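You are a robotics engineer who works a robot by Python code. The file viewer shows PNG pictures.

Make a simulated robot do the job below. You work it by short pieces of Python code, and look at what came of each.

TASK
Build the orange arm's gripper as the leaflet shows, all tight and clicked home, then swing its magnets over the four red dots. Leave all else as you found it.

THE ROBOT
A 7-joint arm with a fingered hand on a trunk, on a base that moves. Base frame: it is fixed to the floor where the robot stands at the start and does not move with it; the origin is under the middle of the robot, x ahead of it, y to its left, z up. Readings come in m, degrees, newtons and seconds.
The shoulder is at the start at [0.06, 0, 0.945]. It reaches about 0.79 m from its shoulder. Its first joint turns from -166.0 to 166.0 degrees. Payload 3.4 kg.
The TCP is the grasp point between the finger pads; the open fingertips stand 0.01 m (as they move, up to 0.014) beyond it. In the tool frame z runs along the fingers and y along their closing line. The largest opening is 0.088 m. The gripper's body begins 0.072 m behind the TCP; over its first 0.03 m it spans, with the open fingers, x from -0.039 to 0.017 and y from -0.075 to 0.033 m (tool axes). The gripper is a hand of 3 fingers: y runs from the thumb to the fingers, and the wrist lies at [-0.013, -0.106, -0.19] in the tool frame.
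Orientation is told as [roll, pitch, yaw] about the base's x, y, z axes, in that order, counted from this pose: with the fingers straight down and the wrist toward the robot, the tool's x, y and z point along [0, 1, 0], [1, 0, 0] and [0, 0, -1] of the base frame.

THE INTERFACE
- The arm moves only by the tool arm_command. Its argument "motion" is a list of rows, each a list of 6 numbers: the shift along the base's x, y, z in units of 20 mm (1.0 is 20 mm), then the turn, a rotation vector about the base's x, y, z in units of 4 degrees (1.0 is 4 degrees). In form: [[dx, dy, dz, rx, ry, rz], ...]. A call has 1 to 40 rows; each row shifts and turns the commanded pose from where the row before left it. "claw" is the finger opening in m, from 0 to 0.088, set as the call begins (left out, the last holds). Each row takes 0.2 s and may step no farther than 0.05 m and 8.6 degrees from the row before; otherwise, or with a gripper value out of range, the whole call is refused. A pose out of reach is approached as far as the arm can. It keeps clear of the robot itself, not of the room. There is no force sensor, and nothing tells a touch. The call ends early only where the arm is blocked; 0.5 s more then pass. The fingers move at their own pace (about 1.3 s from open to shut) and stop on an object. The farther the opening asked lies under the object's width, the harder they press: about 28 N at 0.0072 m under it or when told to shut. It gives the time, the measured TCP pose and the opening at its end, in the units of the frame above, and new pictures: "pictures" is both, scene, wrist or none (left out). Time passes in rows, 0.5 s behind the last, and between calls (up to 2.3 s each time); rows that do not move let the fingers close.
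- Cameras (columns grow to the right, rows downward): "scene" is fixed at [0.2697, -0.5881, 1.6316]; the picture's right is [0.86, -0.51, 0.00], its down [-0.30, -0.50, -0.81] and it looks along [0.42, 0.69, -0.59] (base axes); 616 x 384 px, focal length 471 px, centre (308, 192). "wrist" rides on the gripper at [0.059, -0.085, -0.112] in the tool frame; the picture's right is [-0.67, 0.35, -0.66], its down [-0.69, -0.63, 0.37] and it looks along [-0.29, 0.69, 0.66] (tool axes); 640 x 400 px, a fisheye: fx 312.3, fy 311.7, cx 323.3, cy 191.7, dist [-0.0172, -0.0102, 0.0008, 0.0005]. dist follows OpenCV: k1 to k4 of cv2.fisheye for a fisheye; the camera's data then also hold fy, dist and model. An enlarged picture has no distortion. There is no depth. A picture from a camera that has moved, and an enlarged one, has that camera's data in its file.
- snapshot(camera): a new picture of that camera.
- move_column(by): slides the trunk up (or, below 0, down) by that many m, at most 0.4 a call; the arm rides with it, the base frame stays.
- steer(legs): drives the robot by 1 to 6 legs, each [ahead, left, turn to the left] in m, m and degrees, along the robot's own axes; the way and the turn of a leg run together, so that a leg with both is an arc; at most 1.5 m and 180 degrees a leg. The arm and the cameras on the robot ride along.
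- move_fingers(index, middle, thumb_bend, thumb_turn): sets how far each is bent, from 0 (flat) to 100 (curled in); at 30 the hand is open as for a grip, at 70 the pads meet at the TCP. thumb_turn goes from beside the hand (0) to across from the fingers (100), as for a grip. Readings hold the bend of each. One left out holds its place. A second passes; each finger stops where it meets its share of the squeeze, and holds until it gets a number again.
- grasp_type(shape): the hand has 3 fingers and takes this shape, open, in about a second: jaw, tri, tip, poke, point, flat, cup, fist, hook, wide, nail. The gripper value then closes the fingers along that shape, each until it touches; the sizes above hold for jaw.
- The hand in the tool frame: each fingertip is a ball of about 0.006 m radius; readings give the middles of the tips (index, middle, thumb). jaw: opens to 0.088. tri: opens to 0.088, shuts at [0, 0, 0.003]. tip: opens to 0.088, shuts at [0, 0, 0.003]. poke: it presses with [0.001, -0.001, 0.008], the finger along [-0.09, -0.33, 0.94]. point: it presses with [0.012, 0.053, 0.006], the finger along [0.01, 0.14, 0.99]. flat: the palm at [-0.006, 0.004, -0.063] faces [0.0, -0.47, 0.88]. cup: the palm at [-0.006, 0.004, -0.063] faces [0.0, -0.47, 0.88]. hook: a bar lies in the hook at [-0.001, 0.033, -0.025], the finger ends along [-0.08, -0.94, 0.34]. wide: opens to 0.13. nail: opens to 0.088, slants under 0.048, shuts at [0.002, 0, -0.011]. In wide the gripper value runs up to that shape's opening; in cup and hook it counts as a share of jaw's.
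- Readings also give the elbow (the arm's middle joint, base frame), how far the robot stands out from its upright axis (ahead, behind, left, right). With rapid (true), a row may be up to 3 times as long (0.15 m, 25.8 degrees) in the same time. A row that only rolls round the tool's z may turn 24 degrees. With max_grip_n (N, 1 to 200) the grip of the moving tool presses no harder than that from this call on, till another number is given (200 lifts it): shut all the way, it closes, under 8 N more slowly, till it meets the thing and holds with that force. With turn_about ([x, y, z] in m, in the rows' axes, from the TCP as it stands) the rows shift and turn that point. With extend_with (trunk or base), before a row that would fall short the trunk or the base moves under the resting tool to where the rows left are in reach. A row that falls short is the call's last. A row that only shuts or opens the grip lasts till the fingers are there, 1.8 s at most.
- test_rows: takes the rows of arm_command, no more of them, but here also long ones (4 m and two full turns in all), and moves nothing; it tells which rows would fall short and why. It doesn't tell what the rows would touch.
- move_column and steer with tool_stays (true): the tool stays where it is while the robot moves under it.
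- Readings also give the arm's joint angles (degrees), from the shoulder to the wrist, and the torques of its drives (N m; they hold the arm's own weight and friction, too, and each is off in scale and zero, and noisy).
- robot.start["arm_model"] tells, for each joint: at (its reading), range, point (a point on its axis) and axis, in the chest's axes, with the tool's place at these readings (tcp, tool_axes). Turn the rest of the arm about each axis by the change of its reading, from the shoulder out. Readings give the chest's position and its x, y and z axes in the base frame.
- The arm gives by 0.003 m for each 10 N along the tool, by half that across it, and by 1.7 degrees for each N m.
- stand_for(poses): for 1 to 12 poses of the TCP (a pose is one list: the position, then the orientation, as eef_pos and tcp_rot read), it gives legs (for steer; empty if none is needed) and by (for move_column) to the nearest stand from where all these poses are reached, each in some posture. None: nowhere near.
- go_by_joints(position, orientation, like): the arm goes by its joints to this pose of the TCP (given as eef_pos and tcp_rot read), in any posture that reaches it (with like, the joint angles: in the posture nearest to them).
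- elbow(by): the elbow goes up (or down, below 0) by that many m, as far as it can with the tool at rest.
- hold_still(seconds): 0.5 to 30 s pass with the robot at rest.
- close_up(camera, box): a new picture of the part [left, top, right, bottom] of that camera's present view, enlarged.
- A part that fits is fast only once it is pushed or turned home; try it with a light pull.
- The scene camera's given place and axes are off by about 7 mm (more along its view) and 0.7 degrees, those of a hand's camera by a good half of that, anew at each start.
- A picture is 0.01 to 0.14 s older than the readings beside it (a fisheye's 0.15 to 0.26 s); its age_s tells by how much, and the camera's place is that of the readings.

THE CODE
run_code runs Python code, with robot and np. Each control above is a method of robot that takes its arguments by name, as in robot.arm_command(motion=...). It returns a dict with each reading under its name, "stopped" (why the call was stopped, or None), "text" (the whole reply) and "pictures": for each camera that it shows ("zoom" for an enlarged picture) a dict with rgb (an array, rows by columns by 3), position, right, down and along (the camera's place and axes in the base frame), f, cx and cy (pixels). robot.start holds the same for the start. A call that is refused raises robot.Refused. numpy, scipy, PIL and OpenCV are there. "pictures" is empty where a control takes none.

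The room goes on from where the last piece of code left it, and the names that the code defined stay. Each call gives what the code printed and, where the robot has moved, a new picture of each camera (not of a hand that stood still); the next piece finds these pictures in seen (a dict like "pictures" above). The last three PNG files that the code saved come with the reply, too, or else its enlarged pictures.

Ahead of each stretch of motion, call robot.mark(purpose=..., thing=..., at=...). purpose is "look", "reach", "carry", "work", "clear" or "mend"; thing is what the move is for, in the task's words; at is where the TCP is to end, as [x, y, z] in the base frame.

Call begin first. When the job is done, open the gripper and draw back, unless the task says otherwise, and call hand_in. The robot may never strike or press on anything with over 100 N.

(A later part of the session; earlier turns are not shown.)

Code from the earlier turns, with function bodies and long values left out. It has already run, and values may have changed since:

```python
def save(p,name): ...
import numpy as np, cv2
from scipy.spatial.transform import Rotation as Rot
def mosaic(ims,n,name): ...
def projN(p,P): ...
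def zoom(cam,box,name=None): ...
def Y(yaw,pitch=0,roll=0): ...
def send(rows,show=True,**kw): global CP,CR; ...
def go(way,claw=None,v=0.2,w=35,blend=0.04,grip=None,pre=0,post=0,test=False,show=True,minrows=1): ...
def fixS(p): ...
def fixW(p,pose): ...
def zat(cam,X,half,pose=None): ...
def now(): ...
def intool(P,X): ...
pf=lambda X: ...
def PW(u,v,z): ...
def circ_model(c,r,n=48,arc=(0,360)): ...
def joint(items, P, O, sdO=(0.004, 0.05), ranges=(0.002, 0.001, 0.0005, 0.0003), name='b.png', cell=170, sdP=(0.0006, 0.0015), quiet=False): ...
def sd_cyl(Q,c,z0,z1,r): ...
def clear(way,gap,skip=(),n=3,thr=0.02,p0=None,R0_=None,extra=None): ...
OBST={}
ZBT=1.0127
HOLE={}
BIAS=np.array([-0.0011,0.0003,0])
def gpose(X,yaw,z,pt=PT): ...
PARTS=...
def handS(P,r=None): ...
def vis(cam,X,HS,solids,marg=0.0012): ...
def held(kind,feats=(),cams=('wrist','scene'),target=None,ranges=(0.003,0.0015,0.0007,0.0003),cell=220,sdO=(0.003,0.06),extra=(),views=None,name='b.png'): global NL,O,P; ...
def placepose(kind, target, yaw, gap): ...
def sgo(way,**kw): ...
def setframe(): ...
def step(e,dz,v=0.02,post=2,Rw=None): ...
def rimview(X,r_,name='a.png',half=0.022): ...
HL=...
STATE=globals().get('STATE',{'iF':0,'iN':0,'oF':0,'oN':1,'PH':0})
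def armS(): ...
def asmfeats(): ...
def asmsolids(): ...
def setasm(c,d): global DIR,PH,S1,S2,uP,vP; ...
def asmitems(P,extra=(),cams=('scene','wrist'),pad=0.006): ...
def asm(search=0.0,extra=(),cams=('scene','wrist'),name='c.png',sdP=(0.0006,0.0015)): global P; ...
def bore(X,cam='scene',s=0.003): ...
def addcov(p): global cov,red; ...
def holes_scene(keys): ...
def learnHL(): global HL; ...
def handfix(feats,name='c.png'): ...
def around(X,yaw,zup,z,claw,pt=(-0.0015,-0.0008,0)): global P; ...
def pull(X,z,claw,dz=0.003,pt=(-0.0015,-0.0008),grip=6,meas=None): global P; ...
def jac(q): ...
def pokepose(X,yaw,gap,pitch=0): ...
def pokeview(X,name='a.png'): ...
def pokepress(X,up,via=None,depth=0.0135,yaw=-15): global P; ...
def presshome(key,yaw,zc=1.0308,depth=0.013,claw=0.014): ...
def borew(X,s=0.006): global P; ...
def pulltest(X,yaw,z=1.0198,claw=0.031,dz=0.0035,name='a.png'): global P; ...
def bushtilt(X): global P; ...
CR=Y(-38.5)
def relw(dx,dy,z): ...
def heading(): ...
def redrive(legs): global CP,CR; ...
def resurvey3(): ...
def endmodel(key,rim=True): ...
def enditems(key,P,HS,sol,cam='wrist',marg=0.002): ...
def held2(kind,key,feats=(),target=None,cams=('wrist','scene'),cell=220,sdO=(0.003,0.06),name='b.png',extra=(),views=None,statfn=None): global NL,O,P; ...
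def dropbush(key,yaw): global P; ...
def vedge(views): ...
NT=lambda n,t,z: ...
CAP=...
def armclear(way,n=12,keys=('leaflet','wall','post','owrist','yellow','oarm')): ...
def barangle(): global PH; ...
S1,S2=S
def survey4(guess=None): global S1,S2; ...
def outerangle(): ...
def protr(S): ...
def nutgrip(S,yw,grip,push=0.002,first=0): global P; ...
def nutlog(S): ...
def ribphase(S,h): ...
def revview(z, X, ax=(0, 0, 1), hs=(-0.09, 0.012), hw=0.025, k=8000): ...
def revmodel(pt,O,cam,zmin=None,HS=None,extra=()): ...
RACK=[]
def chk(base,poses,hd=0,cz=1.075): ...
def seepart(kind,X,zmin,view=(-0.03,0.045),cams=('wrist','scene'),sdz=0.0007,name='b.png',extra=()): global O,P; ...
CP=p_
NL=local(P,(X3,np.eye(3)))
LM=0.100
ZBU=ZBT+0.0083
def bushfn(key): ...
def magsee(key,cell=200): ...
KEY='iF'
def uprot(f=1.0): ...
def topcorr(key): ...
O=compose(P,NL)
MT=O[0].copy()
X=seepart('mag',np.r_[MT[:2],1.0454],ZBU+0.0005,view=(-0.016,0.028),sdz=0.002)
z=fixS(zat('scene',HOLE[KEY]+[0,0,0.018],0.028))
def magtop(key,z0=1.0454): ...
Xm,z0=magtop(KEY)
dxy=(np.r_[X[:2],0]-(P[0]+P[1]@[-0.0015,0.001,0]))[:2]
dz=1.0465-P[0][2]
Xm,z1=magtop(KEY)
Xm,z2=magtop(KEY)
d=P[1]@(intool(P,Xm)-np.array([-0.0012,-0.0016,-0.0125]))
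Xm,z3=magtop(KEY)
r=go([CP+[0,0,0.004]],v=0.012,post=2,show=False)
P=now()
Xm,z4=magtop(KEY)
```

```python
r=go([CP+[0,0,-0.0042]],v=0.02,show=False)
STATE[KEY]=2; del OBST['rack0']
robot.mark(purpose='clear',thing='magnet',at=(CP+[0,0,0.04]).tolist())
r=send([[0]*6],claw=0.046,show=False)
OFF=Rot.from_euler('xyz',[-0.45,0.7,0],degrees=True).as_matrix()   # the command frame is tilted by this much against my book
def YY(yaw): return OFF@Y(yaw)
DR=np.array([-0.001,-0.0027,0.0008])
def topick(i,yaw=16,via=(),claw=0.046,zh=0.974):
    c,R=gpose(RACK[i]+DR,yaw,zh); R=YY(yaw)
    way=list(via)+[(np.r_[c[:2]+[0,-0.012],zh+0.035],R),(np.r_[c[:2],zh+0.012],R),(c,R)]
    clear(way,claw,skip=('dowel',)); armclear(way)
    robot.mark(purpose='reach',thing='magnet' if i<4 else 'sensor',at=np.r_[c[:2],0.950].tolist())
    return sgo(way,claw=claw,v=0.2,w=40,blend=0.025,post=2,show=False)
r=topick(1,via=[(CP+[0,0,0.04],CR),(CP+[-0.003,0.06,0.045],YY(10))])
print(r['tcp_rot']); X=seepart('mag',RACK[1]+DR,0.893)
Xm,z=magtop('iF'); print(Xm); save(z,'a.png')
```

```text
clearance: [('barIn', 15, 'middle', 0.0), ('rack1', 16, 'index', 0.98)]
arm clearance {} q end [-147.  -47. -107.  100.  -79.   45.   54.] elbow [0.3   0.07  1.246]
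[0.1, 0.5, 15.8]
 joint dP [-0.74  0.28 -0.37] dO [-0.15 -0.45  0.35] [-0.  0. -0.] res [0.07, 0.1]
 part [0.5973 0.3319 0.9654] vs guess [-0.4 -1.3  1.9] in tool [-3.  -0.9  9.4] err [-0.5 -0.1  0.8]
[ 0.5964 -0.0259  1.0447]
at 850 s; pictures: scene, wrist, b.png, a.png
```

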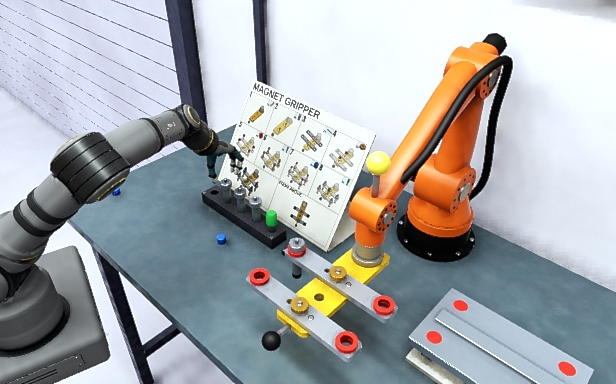

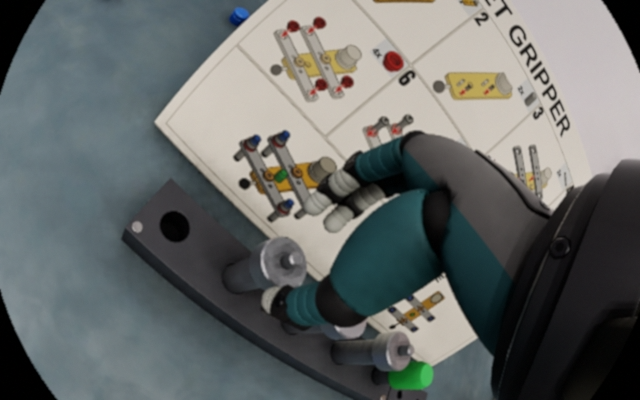

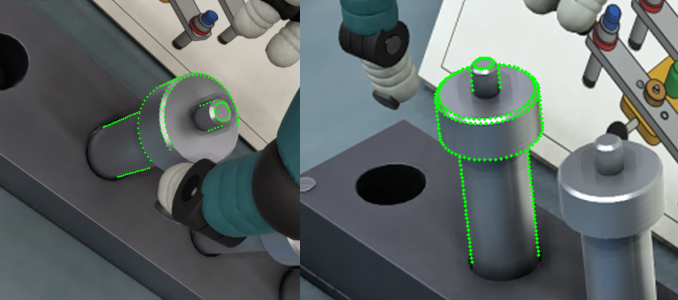

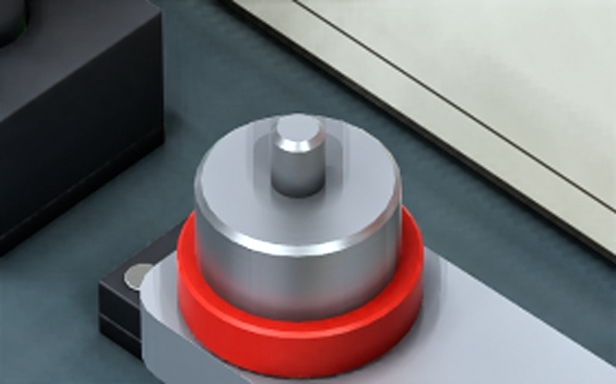

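```python
GM=np.array([-0.0015,-0.0016,-0.0142])
def takemag(X,grip=9,GMv=None):
    global P,NL
    GMv=GM if GMv is None else GMv
    d=P[1]@(intool(P,X)-GMv)
    r=sgo([CP+[d[0],d[1],-0.007],CP+d],v=0.06,blend=0.004,show=False)
    r=send([[0]*6]*4,claw=0.0,max_grip_n=grip,show=False); print(' grip',r['eef_pos'],r['fingertips'],r['finger_gap'])
    P=now(); NL=(GMv.copy(),P[1].T)
    return r
def carrymag(key,yaw,gap=0.006,via=(),skip=()):
    TG=np.r_[HOLE[key][:2],ZBU]; R=YY(yaw); c=TG+[0,0,LM+gap]-Y(yaw)@NL[0]+BIAS-[0,0,0.002]
    robot.mark(purpose='carry',thing='magnet',at=np.r_[c[:2],1.032].tolist())
    r=sgo([CP+[0,0,0.036]],v=0.06,show=False)
    way=[CP+[0,0,0.075]]+list(via)+[(np.r_[c[:2]+[0,0.03],c[2]+0.028],R),(c+[0,0,0.012],R),(c,R)]
    ex=np.array([np.r_[NL[0]-s*NL[1][:,2],0.011] for s in np.linspace(0.02,0.089,8)])
    clear(way,0.03,extra=ex,skip=('dowel','rack')+tuple(skip)); armclear(way)
    return sgo(way,v=0.2,w=30,blend=0.025,post=2,show=False)
def magobst():
    for k in ('iF','iN','oF','oN'):
        OBST['top'+k]=(lambda k:(lambda Q:np.minimum(sd_cyl(Q,HOLE[k],1.0,[1.0127,1.0217,1.036,1.036][STATE[k]],0.018),sd_cyl(Q,HOLE[k],1.0,[1.0127,1.0217,1.046,1.056][STATE[k]],0.011))))(k)
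magobst()
survey4(); C=bore(HOLE['oF']+[0,0,.0083],s=0.003)[0]; print('oF',C,((C-HOLE['oF'])*1000).round(1)); HOLE['oF']=np.r_[C[:2],ZBT]
r=takemag(X); assert 0.015<r['finger_gap']<0.034
del OBST['rack1']; KEY='oF'
r=carrymag(KEY,4,via=[(np.array([0.545,0.22,1.125]),YY(12))])
PARTS['mag'].update(views=[(-0.018,0.028),(-0.080,0.03)],zmin=ZBU+0.0005)
e=magsee(KEY); print(r['tcp_rot'])
```

```text
PH [ 0.5783 -0.1361] DIR 16.22 len 99.9 moved [ 0.  -0.2]
oF [ 0.5031 -0.0541  1.021 ] [0.1 0.  8.3]
 grip [0.6008, 0.333, 0.9518] [[0.0054, 0.0156, 0.0043], [-0.0078, 0.0149, 0.0024], [0.0003, -0.0218, 0.0018]] 0.0223
clearance: [('topoF', 3, 'held', 0.98), ('barOut', 12, 'held', 0.98)]
arm clearance {} q end [-80. -65. -67.  99. -63.  70.   4.] elbow [ 0.106 -0.082  1.198]
 joint dP [ 0.17 -0.1  -0.06] dO [-0.05 -0.07  0.17] [ 0. -0.  0.] res [0.07, 0.05, 0.08, 0.16, 0.04, 0.05]
 pre [-0.1 -0.  -0.6] top [ 0.5024 -0.0517  1.1255] tilt [0.1 1.3] in tool [  0.6  -3.  -14.2] err [2.  0.1 0.5]
 bottom rel target mm [-0.8   0.08  4.52]
[-0.1, 0.0, 3.8]
at 859 s; pictures: scene, wrist, b.png
```

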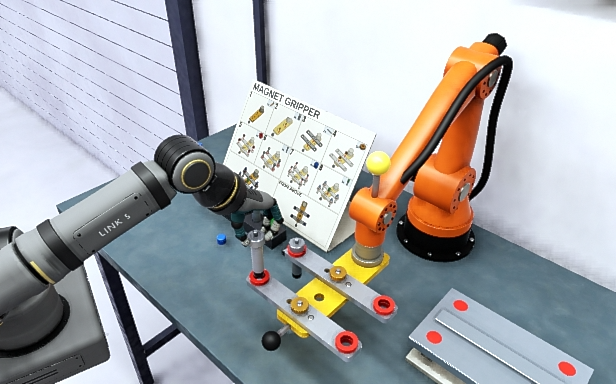

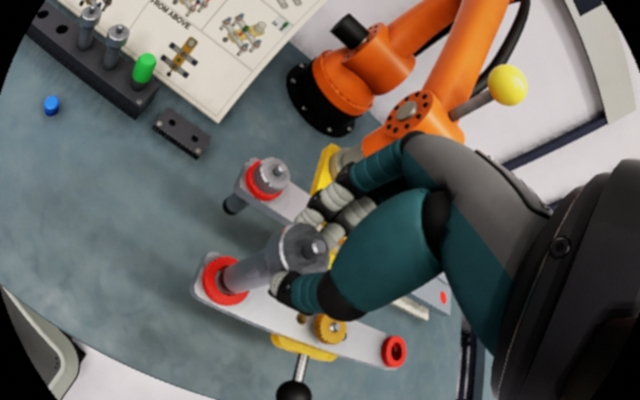

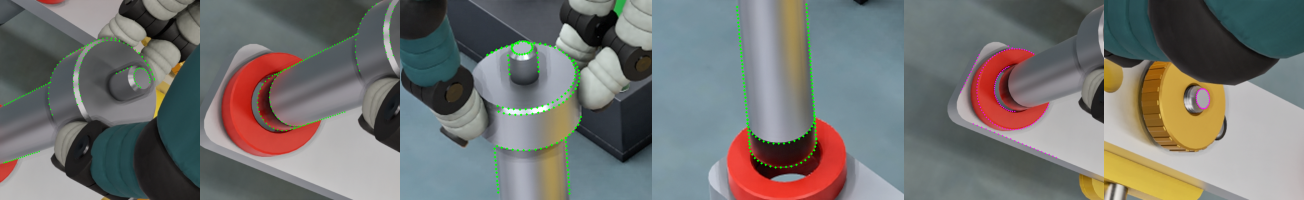

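```python
r=step(e,-(e[2]-0.0008),v=0.015,Rw=uprot(0.9))
e=magsee(KEY)
```

```text
t 859.9 [0.5045, -0.0536, 1.108] err [0.4 0.5 0.9] [[0.0046, 0.0148, 0.0037], [-0.0092, 0.0143, 0.0034], [0.0005, -0.0208, 0.0024]] None
 joint dP [-0.09 -0.05  0.12] dO [-0.09 -0.05  0.12] [-0.  -0.1 -0. ] res [0.06, 0.05, 0.09, 0.14, 0.06, 0.05]
 pre [ 0.4  0.1 -0.6] top [ 0.5019 -0.053   1.1224] tilt [-0.2  0.2] in tool [  0.7  -3.1 -14.3] err [0.9 1.  1. ]
 bottom rel target mm [-0.89  0.78  1.36]
at 860 s; pictures: scene, wrist, b.png
```

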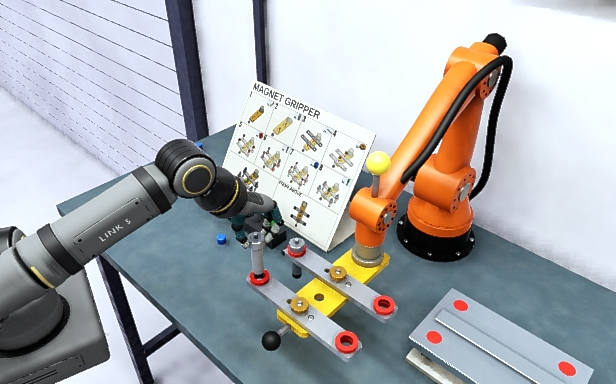

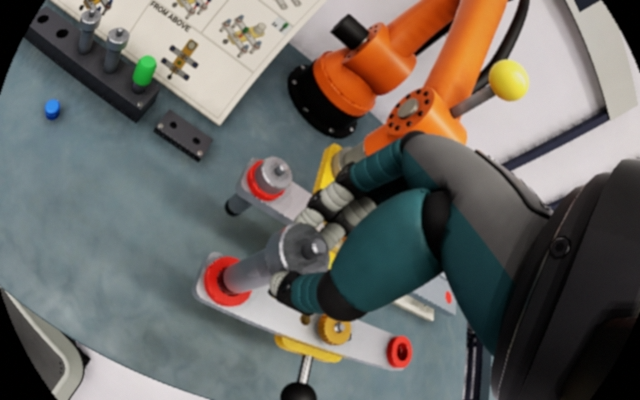

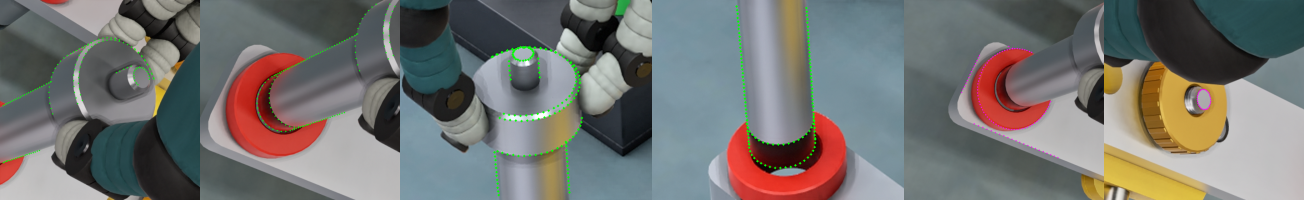

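```python
r=go([CP+[-e[0]*0.85,-e[1]*0.85,-0.0004],CP+[-e[0]*0.85,-e[1]*0.85,-0.0035]],v=0.006,blend=0.0005,post=2,show=False); print(r['eef_pos'],r['fingertips'])
e=magsee(KEY)
```

```text
[0.5038, -0.0551, 1.1044] [[0.0046, 0.0029, 0.0035], [-0.009, 0.0025, 0.0032], [0.0006, -0.0082, 0.003]]
 joint dP [ 0.   -0.05  0.01] dO [ 0.23 -0.19 -0.24] [ 0.3  0.1 -0. ] res [0.19, 0.17, 0.21, 0.16, 0.1, 0.05]
 pre [ 1.   0.9 -0.3] top [ 0.5026 -0.0552  1.1184] tilt [ 1.5 -2.9] in tool [ -0.7  -3.  -13.9] err [0.7 0.7 1. ]
 bottom rel target mm [-3.11  3.9  -2.42]
at 862 s; pictures: scene, wrist, b.png
```

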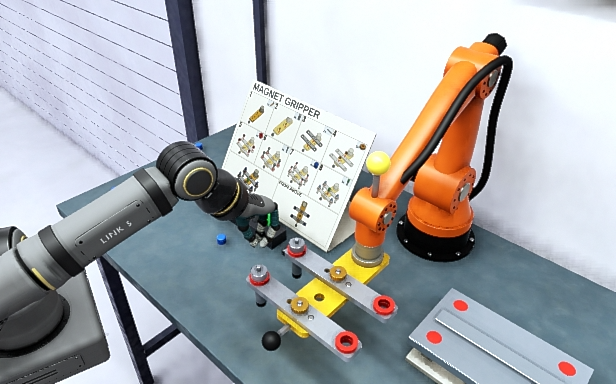

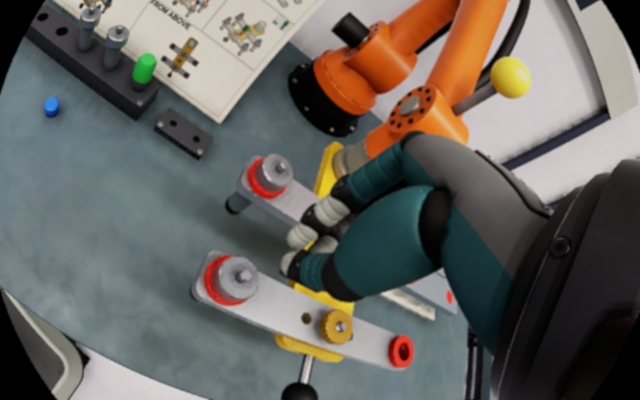

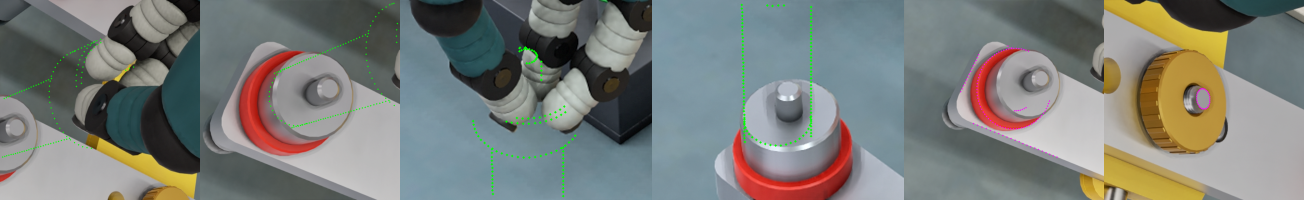

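```python
STATE['oF']=2; survey4(); P=now(); Xm,z=magtop('oF'); print(Xm); z2=zat('scene',PW(-0.02,0.04,1.01),0.09); mosaic([z['rgb'],z2['rgb']],2,'a.png')
DR=np.array([-0.0012,-0.0032,0.0015])
r=topick(2,via=[(np.array([0.56,0.12,1.07]),YY(11))])
X=seepart('mag',RACK[2]+DR,0.893)
```

```text
PH [ 0.5783 -0.1361] DIR 16.23 len 99.9 moved [ 0. -0.]
[ 0.5028 -0.0541  1.0449]
clearance: [('rack2', 16, 'index', 0.98)]
arm clearance {} q end [-137.  -55. -100.  100.  -82.   48.   46.] elbow [0.297 0.026 1.221]
 joint dP [0.07 0.03 0.04] dO [ 0.05 -0.12  0.05] [-0.  0. -0.] res [0.06, 0.09]
 part [0.6131 0.2802 0.9647] vs guess [0.3 0.9 0.5] in tool [-4.5 -1.3  8.7] err [ 0.   3.6 -0.6]
at 866 s; pictures: scene, wrist, a.png, b.png
```

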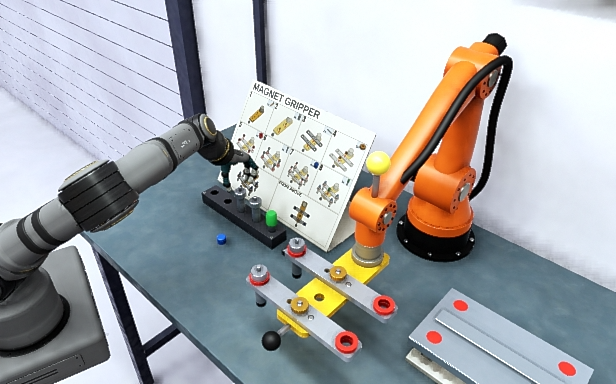

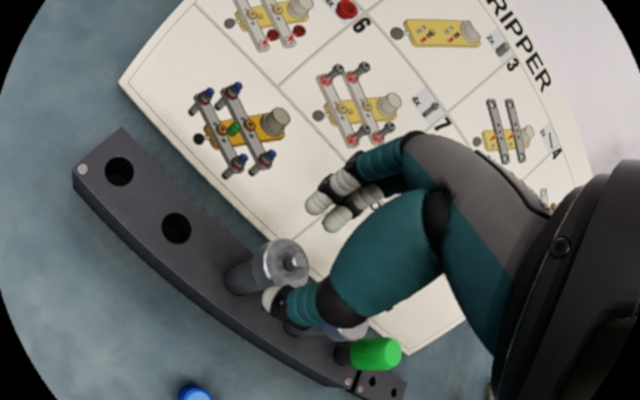

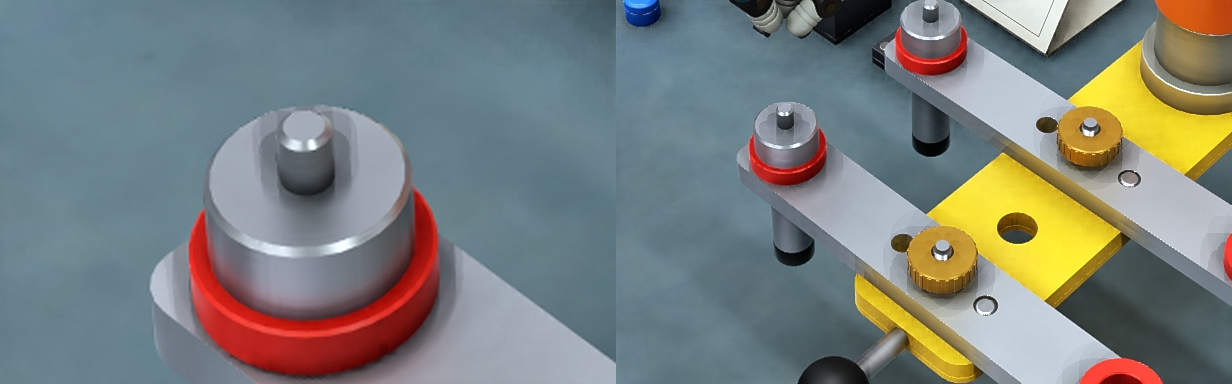

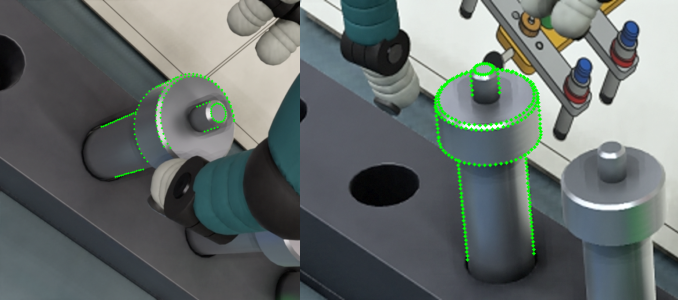

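```python
GM=np.array([-0.0015,-0.0016,-0.0185])
r=takemag(X,grip=12); assert 0.012<r['finger_gap']<0.034
del OBST['rack2']; KEY='iN'
robot.mark(purpose='carry',thing='magnet',at=np.r_[HOLE[KEY][:2],1.03].tolist())
r=sgo([CP+[0,0,0.036]],v=0.06,show=False)
way=[CP+[0,0,0.075],(np.array([0.52,0.15,1.15]),YY(3))]
ex=np.array([np.r_[NL[0]-s*NL[1][:,2],0.011] for s in np.linspace(0.02,0.089,8)])
clear(way,0.03,extra=ex,skip=('dowel','rack'))
r=sgo(way,v=0.2,w=30,blend=0.025,post=2,show=False); print(r['fingertips'])
PARTS['mag'].update(views=[(-0.018,0.028),(-0.080,0.03)],zmin=None)
bot=held('mag',cell=250,sdO=(0.003,0.05))
```

```text
grip [0.6145, 0.2784, 0.946] [[0.0046, 0.0164, 0.0037], [-0.0094, 0.0139, 0.0034], [0.0003, -0.0204, 0.0025]] 0.0226
clearance: []
[[0.005, 0.0173, 0.0044], [-0.0094, 0.0139, 0.0034], [-0.0004, -0.0204, 0.0022]]
 joint dP [0.1  0.34 0.11] dO [-0.    0.03  0.03] [-0.  -0.  -0.1] res [0.05, 0.08, 0.08, 0.2]
 top [0.5199 0.1532 1.1696] tilt deg [0.3 1.3] in tool [  2.6  -1.  -18.4] err [1.  0.7 1.2]
at 873 s; pictures: scene, wrist, b.png
```

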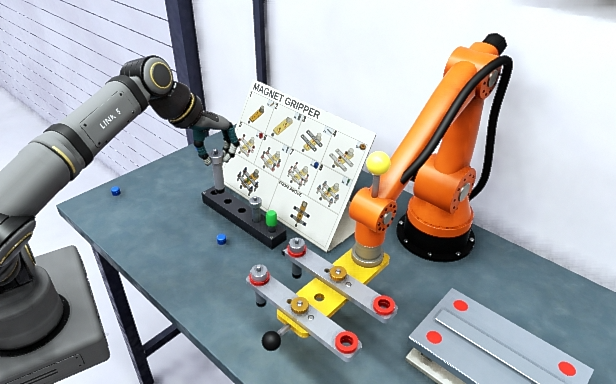

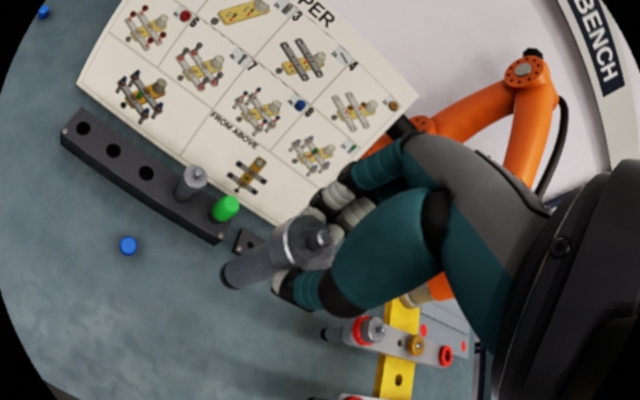

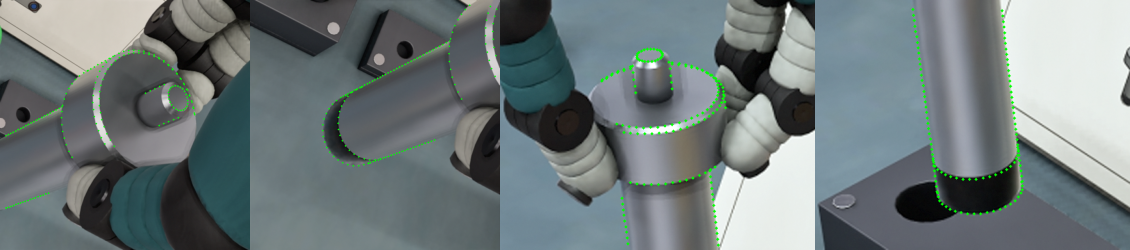

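```python
Xc=np.r_[CAP[1][:2],0.872]
C1S=fixS(zat('scene',Xc,0.022)); C1W=fixW(zat('wrist',Xc,0.026,P),P)
SNW=fixW(zat('wrist',RACK[4]-[0,0,0.025],0.045,P),P)
mosaic([C1S['rgb'][:,116:500],cv2.resize(C1W['rgb'],(384,384)),cv2.resize(SNW['rgb'],(384,384))],3,'a.png')
r=redrive([[0.083,-0.135,0]]); print(r['robot x, y, heading'],r['eef_pos'],r['tcp_rot'],r['fingertips'],r['stopped'])
bot=held('mag',cell=200,sdO=(0.003,0.05))
```

```text
t=874.5 pos [0.6049, 0.0172, 1.1513] rot [-0.1, 0.3, 3.1] gap 0.0196 stop None 
  q [-94.9, -47.8, -60.7, 105.8, -61.6, 68.9, 35.5] tips [[0.005, 0.0173, 0.0044], [-0.0094, 0.0139, 0.0034], [-0.0004, -0.0204, 0.0022]] base [0.1386, 0.014, -0.0] chest [0.1388, 0.0164, 1.0752]
  meas-cmd [ 1.7 -0.7  3.1] [-0.41  0.72  3.13]
  cmd by test [0.6049 0.0166 1.1505] mine [0.6032 0.0179 1.1482] 0022, 0.0008], [0.0022, 1.0, -0.001], [-0.0008, 0.001, 1.0]]
[0.1386, 0.014, -0.0] [0.6049, 0.0172, 1.1513] [-0.1, 0.3, 3.1] [[0.005, 0.0173, 0.0044], [-0.0094, 0.0139, 0.0034], [-0.0004, -0.0204, 0.0022]] None
 joint dP [ 0.08  0.   -0.2 ] dO [ 0.02  0.01 -0.01] [ 0.  0. -0.] res [0.05, 0.04, 0.1, 0.22]
 top [0.6041 0.02   1.1696] tilt deg [0.9 1.6] in tool [  2.8  -0.9 -18.4] err [0.1 0.7 0.6]
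at 875 s; pictures: scene, wrist, a.png, b.png
```

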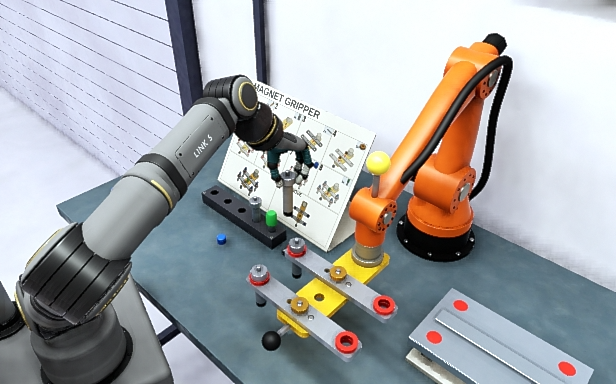

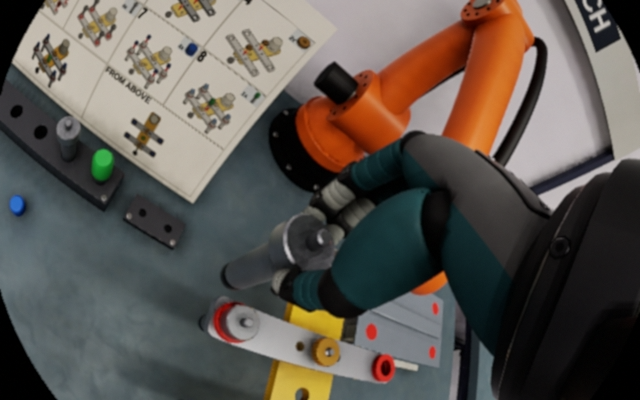

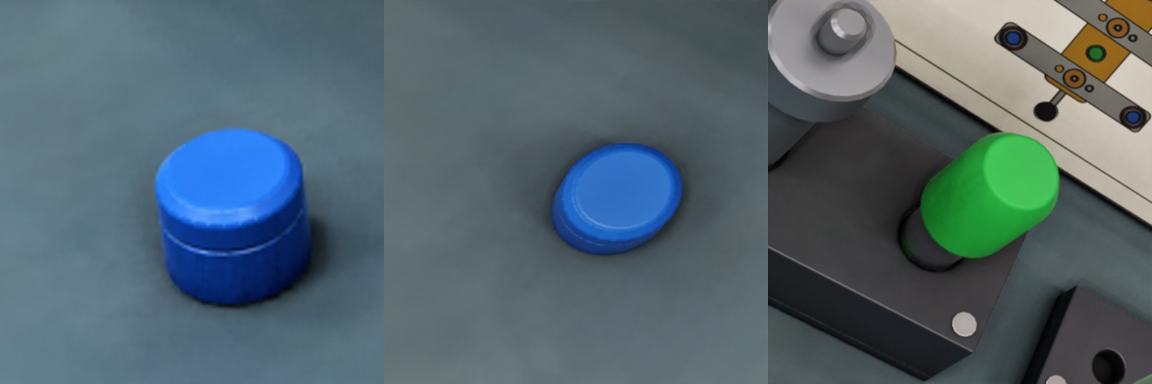

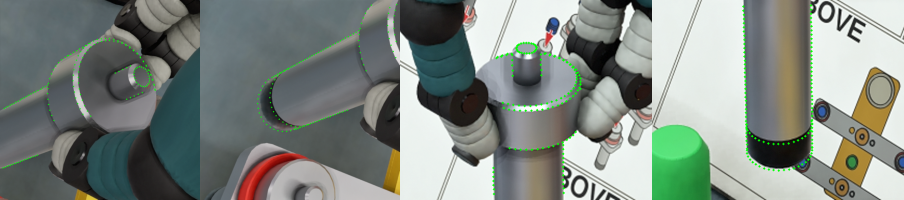

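```python
def overbush(key,yaw,via=(),gap=0.005,skip=()):
    C=bore(HOLE[key]+[0,0,.0083],s=0.003)[0]; print(key,'bore vs model',((C-HOLE[key])*1000).round(1)); HOLE[key]=np.r_[C[:2],ZBT]
    c,R=placepose('mag',np.r_[C[:2],ZBU],yaw,gap); c=c-[0,0,0.001]; R=OFF@R
    way=list(via)+[(c+[0,0,0.02],R),(c+[0,0,0.01],R),(c,R)]
    ex=np.array([np.r_[NL[0]-s*NL[1][:,2],0.011] for s in np.linspace(0.02,0.089,8)])
    clear(way,0.03,extra=ex,skip=('dowel','rack')+tuple(skip),thr=0.04); armclear(way)
    return sgo(way,v=0.18,w=30,blend=0.025,post=2,show=False)
survey4()
r=overbush('iN',-14,via=[(np.array([0.588,-0.09,1.15]),YY(-4)),(np.array([0.625,-0.2,1.14]),YY(-12))])
PARTS['mag'].update(zmin=ZBU+0.0005)
e=magsee(KEY); print(r['tcp_rot'])
```

```text
PH [ 0.5783 -0.1361] DIR 16.22 len 99.9 moved [-0. -0.]
iN bore vs model [ 0.  -0.   8.3]
clearance: [('topiN', 3, 'held', 0.97), ('barIn', 12, 'held', 0.97), ('topiF', 23, 'held', 0.16), ('studs', 39, 'held', 0.53)]
arm clearance {} q end [-93. -60. -78.  85. -72.  67.  20.] elbow [ 0.246 -0.204  1.211]
 joint dP [-0.07 -0.04  0.09] dO [-0.1  -0.04  0.14] [-0. -0.  0.] res [0.06, 0.04, 0.07, 0.08, 0.11, 0.05, 0.03]
 pre [ 0.7 -0.1  0.1] top [ 0.6549 -0.2165  1.1265] tilt [-0.2  0.3] in tool [  3.1  -1.5 -19.4] err [1.7 0.8 0.6]
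 bottom rel target mm [0.52 1.1  5.5 ]
[1.0, -0.6, -14.2]
at 878 s; pictures: scene, wrist, b.png
```

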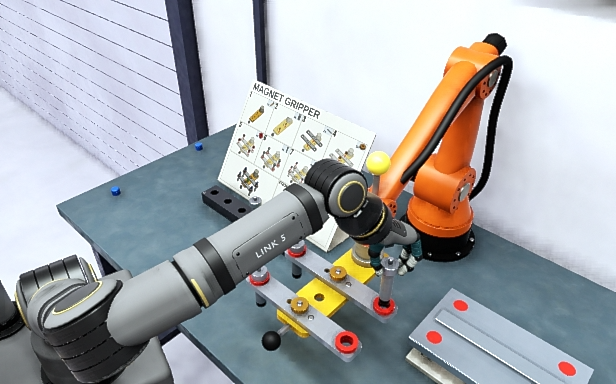

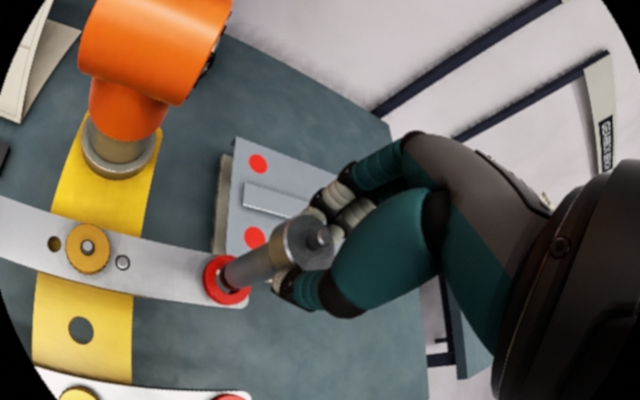

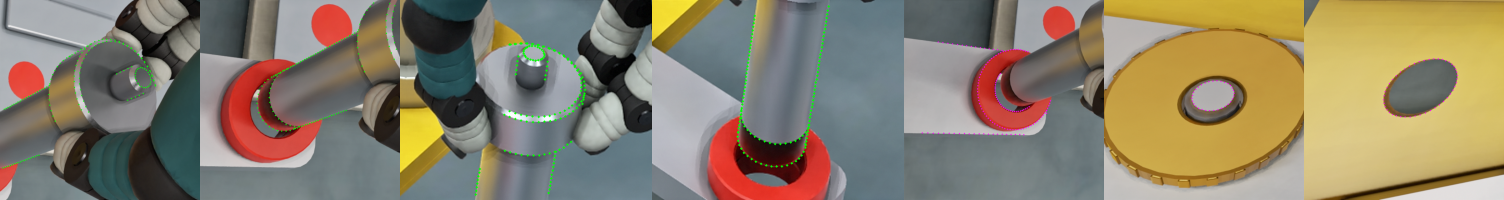

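```python
DW1=[fixW(zoom('wrist',(228,135,288,195)),P),fixW(zoom('wrist',(224,207,284,267)),P)]; DW1all=fixW(zoom('wrist',(190,110,370,290)),P)
r=step(e,-(e[2]-0.0012),v=0.015,Rw=uprot(0.6))
e=magsee(KEY)
```

```text
t 878.8 [0.6547, -0.2213, 1.1032] err [0.9 0.4 1. ] [[0.005, 0.0173, 0.0044], [-0.0094, 0.0139, 0.0034], [-0.0002, -0.02, 0.0015]] None
 joint dP [-0.01 -0.08 -0.03] dO [-0.06 -0.06  0.05] [ 0. -0. -0.] res [0.06, 0.04, 0.07, 0.07, 0.11, 0.04, 0.03]
 pre [ 0.8  0.5 -0.2] top [ 0.6542 -0.2185  1.1224] tilt [-0.4  0.5] in tool [  3.   -1.6 -19.3] err [1.6 0.2 0.8]
 bottom rel target mm [ 0.14 -1.15  1.37]
at 879 s; pictures: scene, wrist, b.png
```

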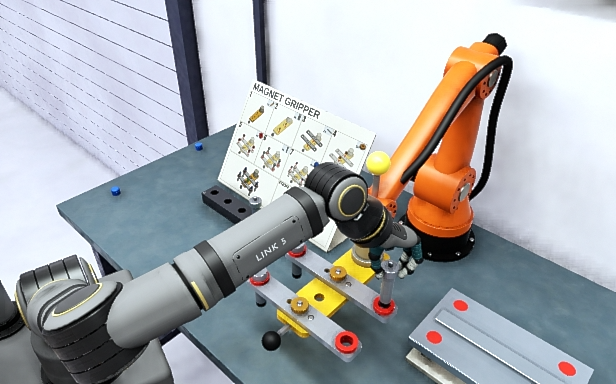

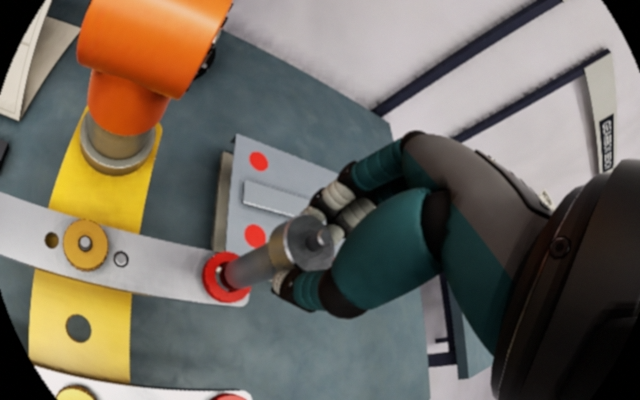

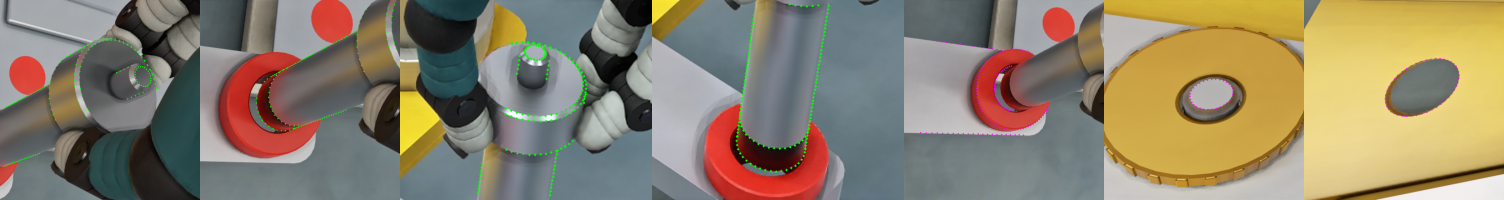

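```python
r=go([CP+[-e[0]*0.6,-e[1]*0.65,-0.0007]],v=0.006,post=2,show=False); print(r['eef_pos'],r['fingertips'])
e=magsee(KEY)
```

```text
[0.6547, -0.2211, 1.1027] [[0.005, 0.0173, 0.0044], [-0.0094, 0.0139, 0.0034], [-0.0002, -0.02, 0.0015]]
 joint dP [-0.08 -0.11  0.05] dO [-0.1  -0.08  0.11] [ 0. -0.  0.] res [0.05, 0.05, 0.07, 0.07, 0.11, 0.04, 0.03]
 pre [ 1.2  0.2 -0.6] top [ 0.6544 -0.2181  1.1215] tilt [-0.4  0.5] in tool [  3.   -1.6 -19.3] err [ 1.8 -0.   0.7]
 bottom rel target mm [ 0.27 -0.7   0.52]
at 880 s; pictures: scene, wrist, b.png
```

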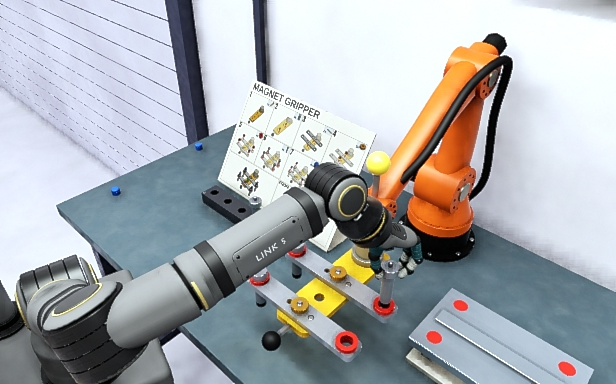

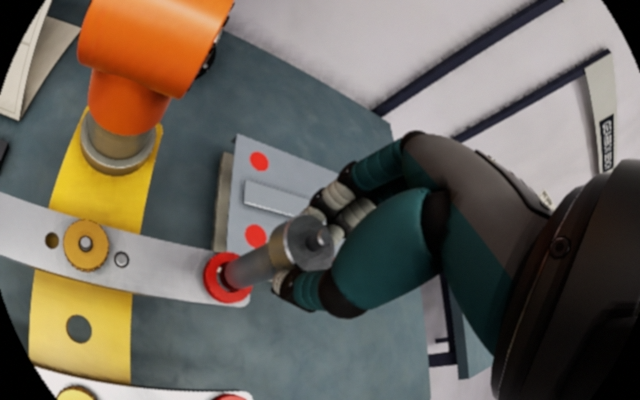

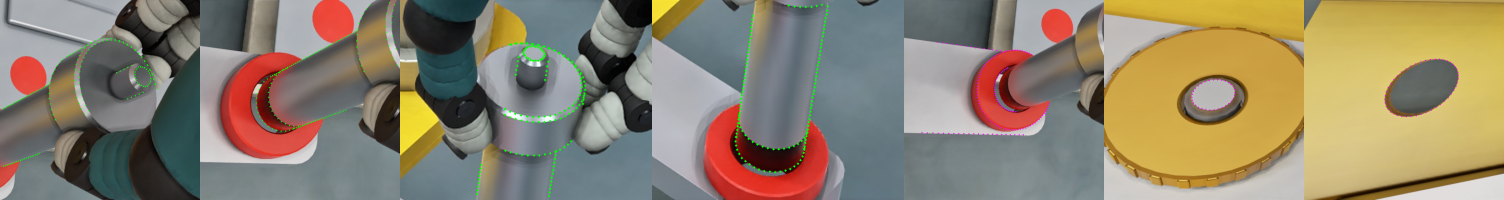

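```python
r=go([CP+[-e[0]*0.8,-e[1]*0.9,-0.0006],CP+[-e[0]*0.8,-e[1]*0.9,-0.010]],v=0.015,blend=0.0005,post=1,show=False); print(r['eef_pos'],r['fingertips'])
survey4(); e=magsee(KEY); print(topcorr(KEY))
```

```text
[0.6542, -0.2212, 1.0906] [[0.0064, 0.0129, 0.0035], [-0.0088, 0.01, 0.0019], [-0.0013, -0.0162, 0.0018]]
 PH [ 0.5783 -0.1361] DIR 16.22 len 99.9 moved [ 0. -0.]
 joint dP [-0.03 -0.01 -0.03] dO [-0.03 -0.    0.  ] [-0. -0. -0.] res [0.03, 0.04, 0.07, 0.06, 0.04, 0.14, 0.03]
 pre [0.7 0.8 0.2] top [ 0.6543 -0.2169  1.1083] tilt [-0.1  1.1] in tool [  3.8  -1.7 -16.5] err [ 1.8 -0.3  0.2]
 bottom rel target mm [ -0.22  -0.67 -12.68]
[-0.0004  0.0012]
at 881 s; pictures: scene, wrist, b.png
```

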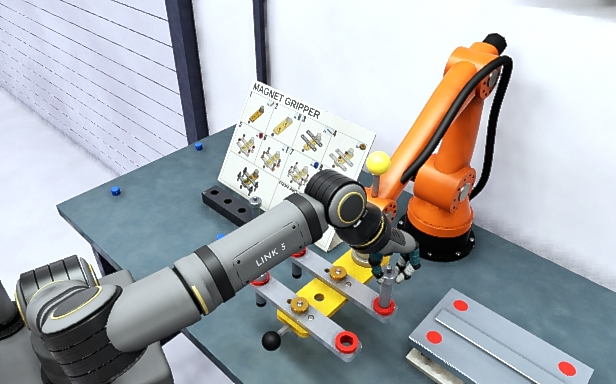

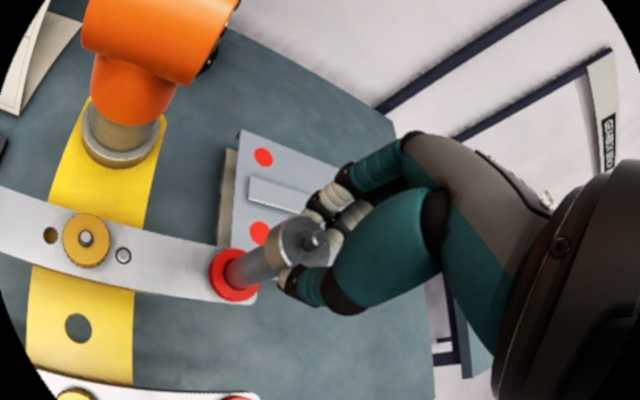

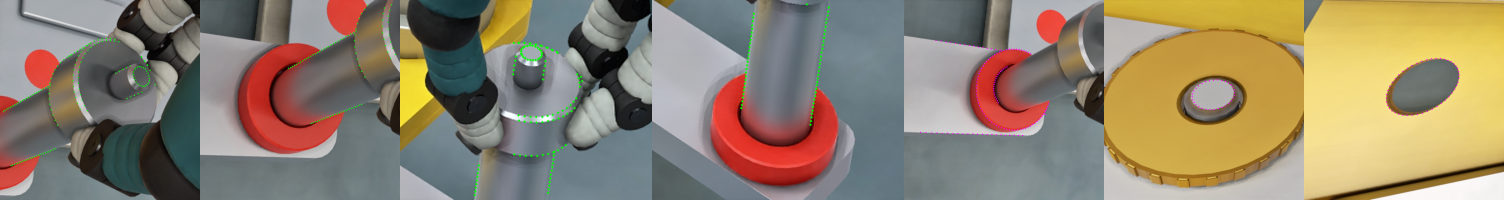

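```python
d=topcorr(KEY)
r=sgo([CP+[-d[0],-d[1],-0.004],CP+[-d[0],-d[1],-0.0615]],v=0.05,blend=0.002,post=1,show=False); print(r['eef_pos'],r['fingertips'],r['joint torques'])
survey4(); P=now(); Xm,z=magtop(KEY); print(Xm); save(z,'a.png')
```

```text
[0.6532, -0.2233, 1.0313] [[0.0055, 0.0143, 0.0046], [-0.0097, 0.0093, 0.002], [0.0011, -0.0163, 0.0012]] [-1.38, 7.86, 4.97, -0.85, 0.51, -0.07, 0.08]
 PH [ 0.5764 -0.1382] DIR 14.42 len 95.1 moved [-1.9 -2.1]
[ 0.6498 -0.2222  1.0508]
at 884 s; pictures: scene, wrist, a.png
```

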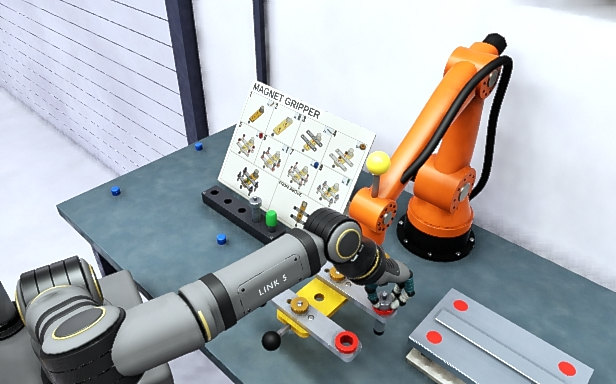

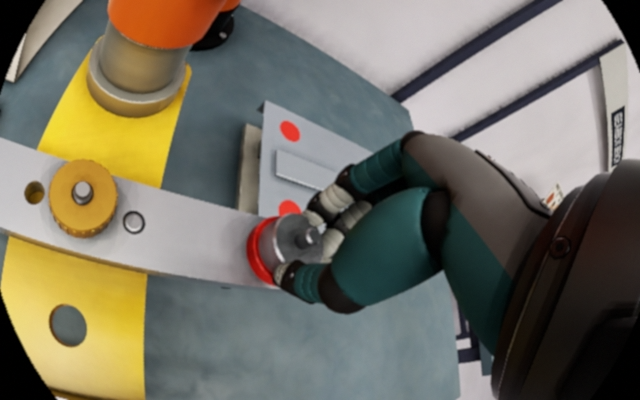

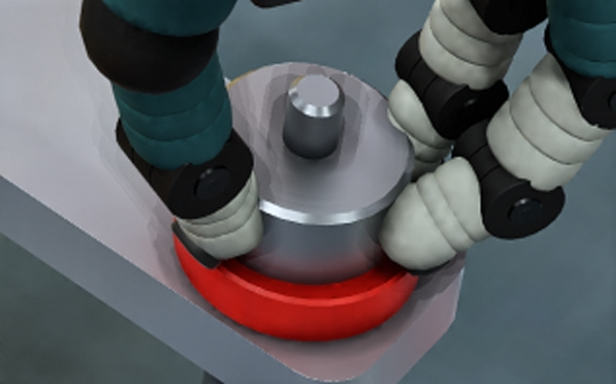

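```python
setasm(np.array([0.5783,-0.1361]),16.22); STATE['iN']=2
robot.mark(purpose='clear',thing='magnet',at=(CP+[0,0,0.04]).tolist())
r=send([[0]*6]*2,claw=0.046,show=False)
r=topick(3,yaw=20,via=[(CP+[0,0,0.045],CR),(np.array([0.585,-0.13,1.085]),YY(-4)),(np.array([0.59,0.04,1.075]),YY(10))])
X=seepart('mag',RACK[3]+DR,0.893)
survey4(); Xm,z=magtop('iN'); print(Xm); save(z,'a.png')
```

```text
clearance: [('topiN', 4, 'thumb', 0.0), ('barIn', 12, 'middle', 0.0), ('rack3', 16, 'index', 0.99)]
arm clearance {} q end [-144.  -46.  -99.  110.  -83.   47.   61.] elbow [ 0.376 -0.073  1.252]
 joint dP [0.05 0.43 0.25] dO [-0.19 -0.27  0.25] [-0.1 -0.1  0. ] res [0.2, 0.08]
 part [0.6279 0.2263 0.9657] vs guess [-0.1  0.2  1.5] in tool [ 2.3 -1.9  8.2] err [ 2.4 -3.3 -0.1]
 PH [ 0.5783 -0.136 ] DIR 16.20 len 99.9 moved [-0.   0.1]
[ 0.6541 -0.2173  1.0476]
at 890 s; pictures: scene, wrist, b.png, a.png
```

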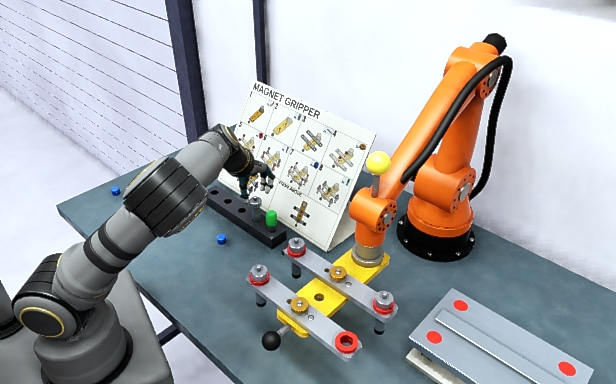

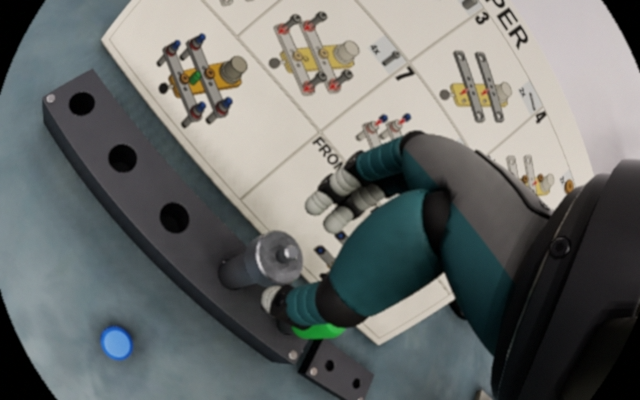

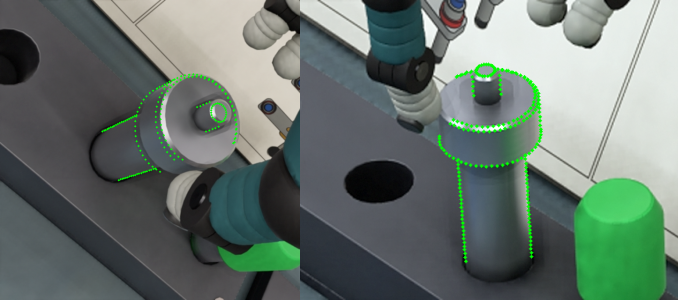

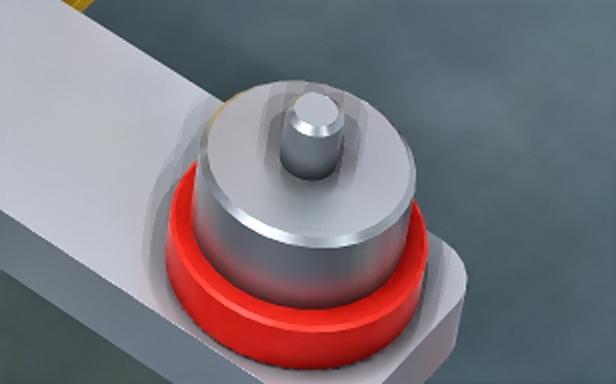

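```python
def seatview(key,top=1.0447,half=0.028):
    X=np.r_[HOLE[key][:2],top]; z=fixS(zat('scene',X-[0,0,0.016],half)); im=(255*(z['rgb']/255.)**0.8).astype('u1').copy(); O_=(X,np.eye(3))
    Q,_=revmodel(PARTS['mag'],O_,z['position'],ZBU); 
    for uv in projN(z,X+Q): cv2.circle(im,(int(round(uv[0])),int(round(uv[1]))),1,(0,255,0),-1)
    Q=np.vstack([circ_model(np.r_[X[:2],ZBU],0.018,90)[0],circ_model(np.r_[X[:2],ZBT],0.018,90)[0],endmodel(key,False)[0]])
    ok=vis(z['position'],Q,None,[(O_,PARTS['mag']['cyl'],0.0),((np.r_[X[:2],ZBT],np.eye(3)),[(0.018,0,0.008)],0.0002)])
    for uv in projN(z,Q[ok]): cv2.circle(im,(int(round(uv[0])),int(round(uv[1]))),1,(255,255,0),-1)
    return im[:,86:530]
mosaic([seatview(k) for k in ('iN','iF','oF')],3,'a.png')
```

```text
at 890 s; pictures: a.png
```

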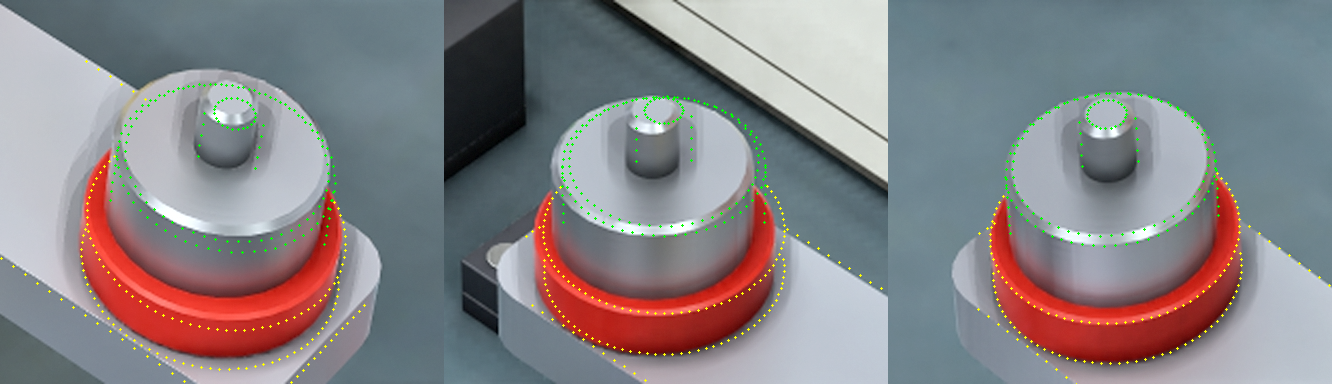

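```python
def magxy(key,top=1.0447,s=0.004,HS=None):
    X=np.r_[HOLE[key][:2],top]; z=fixS(zat('scene',X-[0,0,0.014],0.028)); O_=(X,np.eye(3))
    for k in range(2):
        it=[(z,revmodel(PARTS['mag'],O_,z['position'],ZBU+0.0005,HS),True,False)]
        _,O_=joint(it,(np.zeros(3),np.eye(3)),O_,sdO=(np.array([.004,.004,.00002]),0.002),ranges=(s,0.002,0.001,0.0005,0.0003) if k==0 else (0.001,0.0005,0.0003),name=None,quiet=True)
    return O_[0]
def learnmags(keys,HS=None):
    for k in keys:
        X=magxy(k,HS=HS); HOLE[k]=np.r_[X[:2],ZBT]; HL[k]=tuple(pf(X)[:2])
    print({k:(np.array(HL[k])*1000).round(1).tolist() for k in ('iF','iN','oF','oN')},'bar angles',[round(float(np.degrees(np.arctan2(HL[b+'N'][0]-HL[b+'F'][0],0.2))),2) for b in 'io'])
learnmags(('iF','iN','oF'))
z=zat('scene',PW(-0.05,-0.015,1.015),0.035); z2=zat('scene',PW(0.05,-0.015,1.015),0.035); mosaic([z['rgb'],z2['rgb']],2,'a.png')
print(protr(S1),protr(S2))
mosaic([seatview(k) for k in ('iN','iF','oF')],3,'b.png')
```

```text
{'iF': [47.7, 101.2], 'iN': [52.3, -98.0], 'oF': [-49.4, 100.0], 'oN': [-49.5, -100.1]} bar angles [1.34, -0.03]
([4.8, 5.14, 4.57], array([ 0.5303, -0.15  ,  1.0316])) ([4.79, 5.08, 4.6], array([ 0.6263, -0.1221,  1.0316]))
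at 890 s; pictures: a.png, b.png
```

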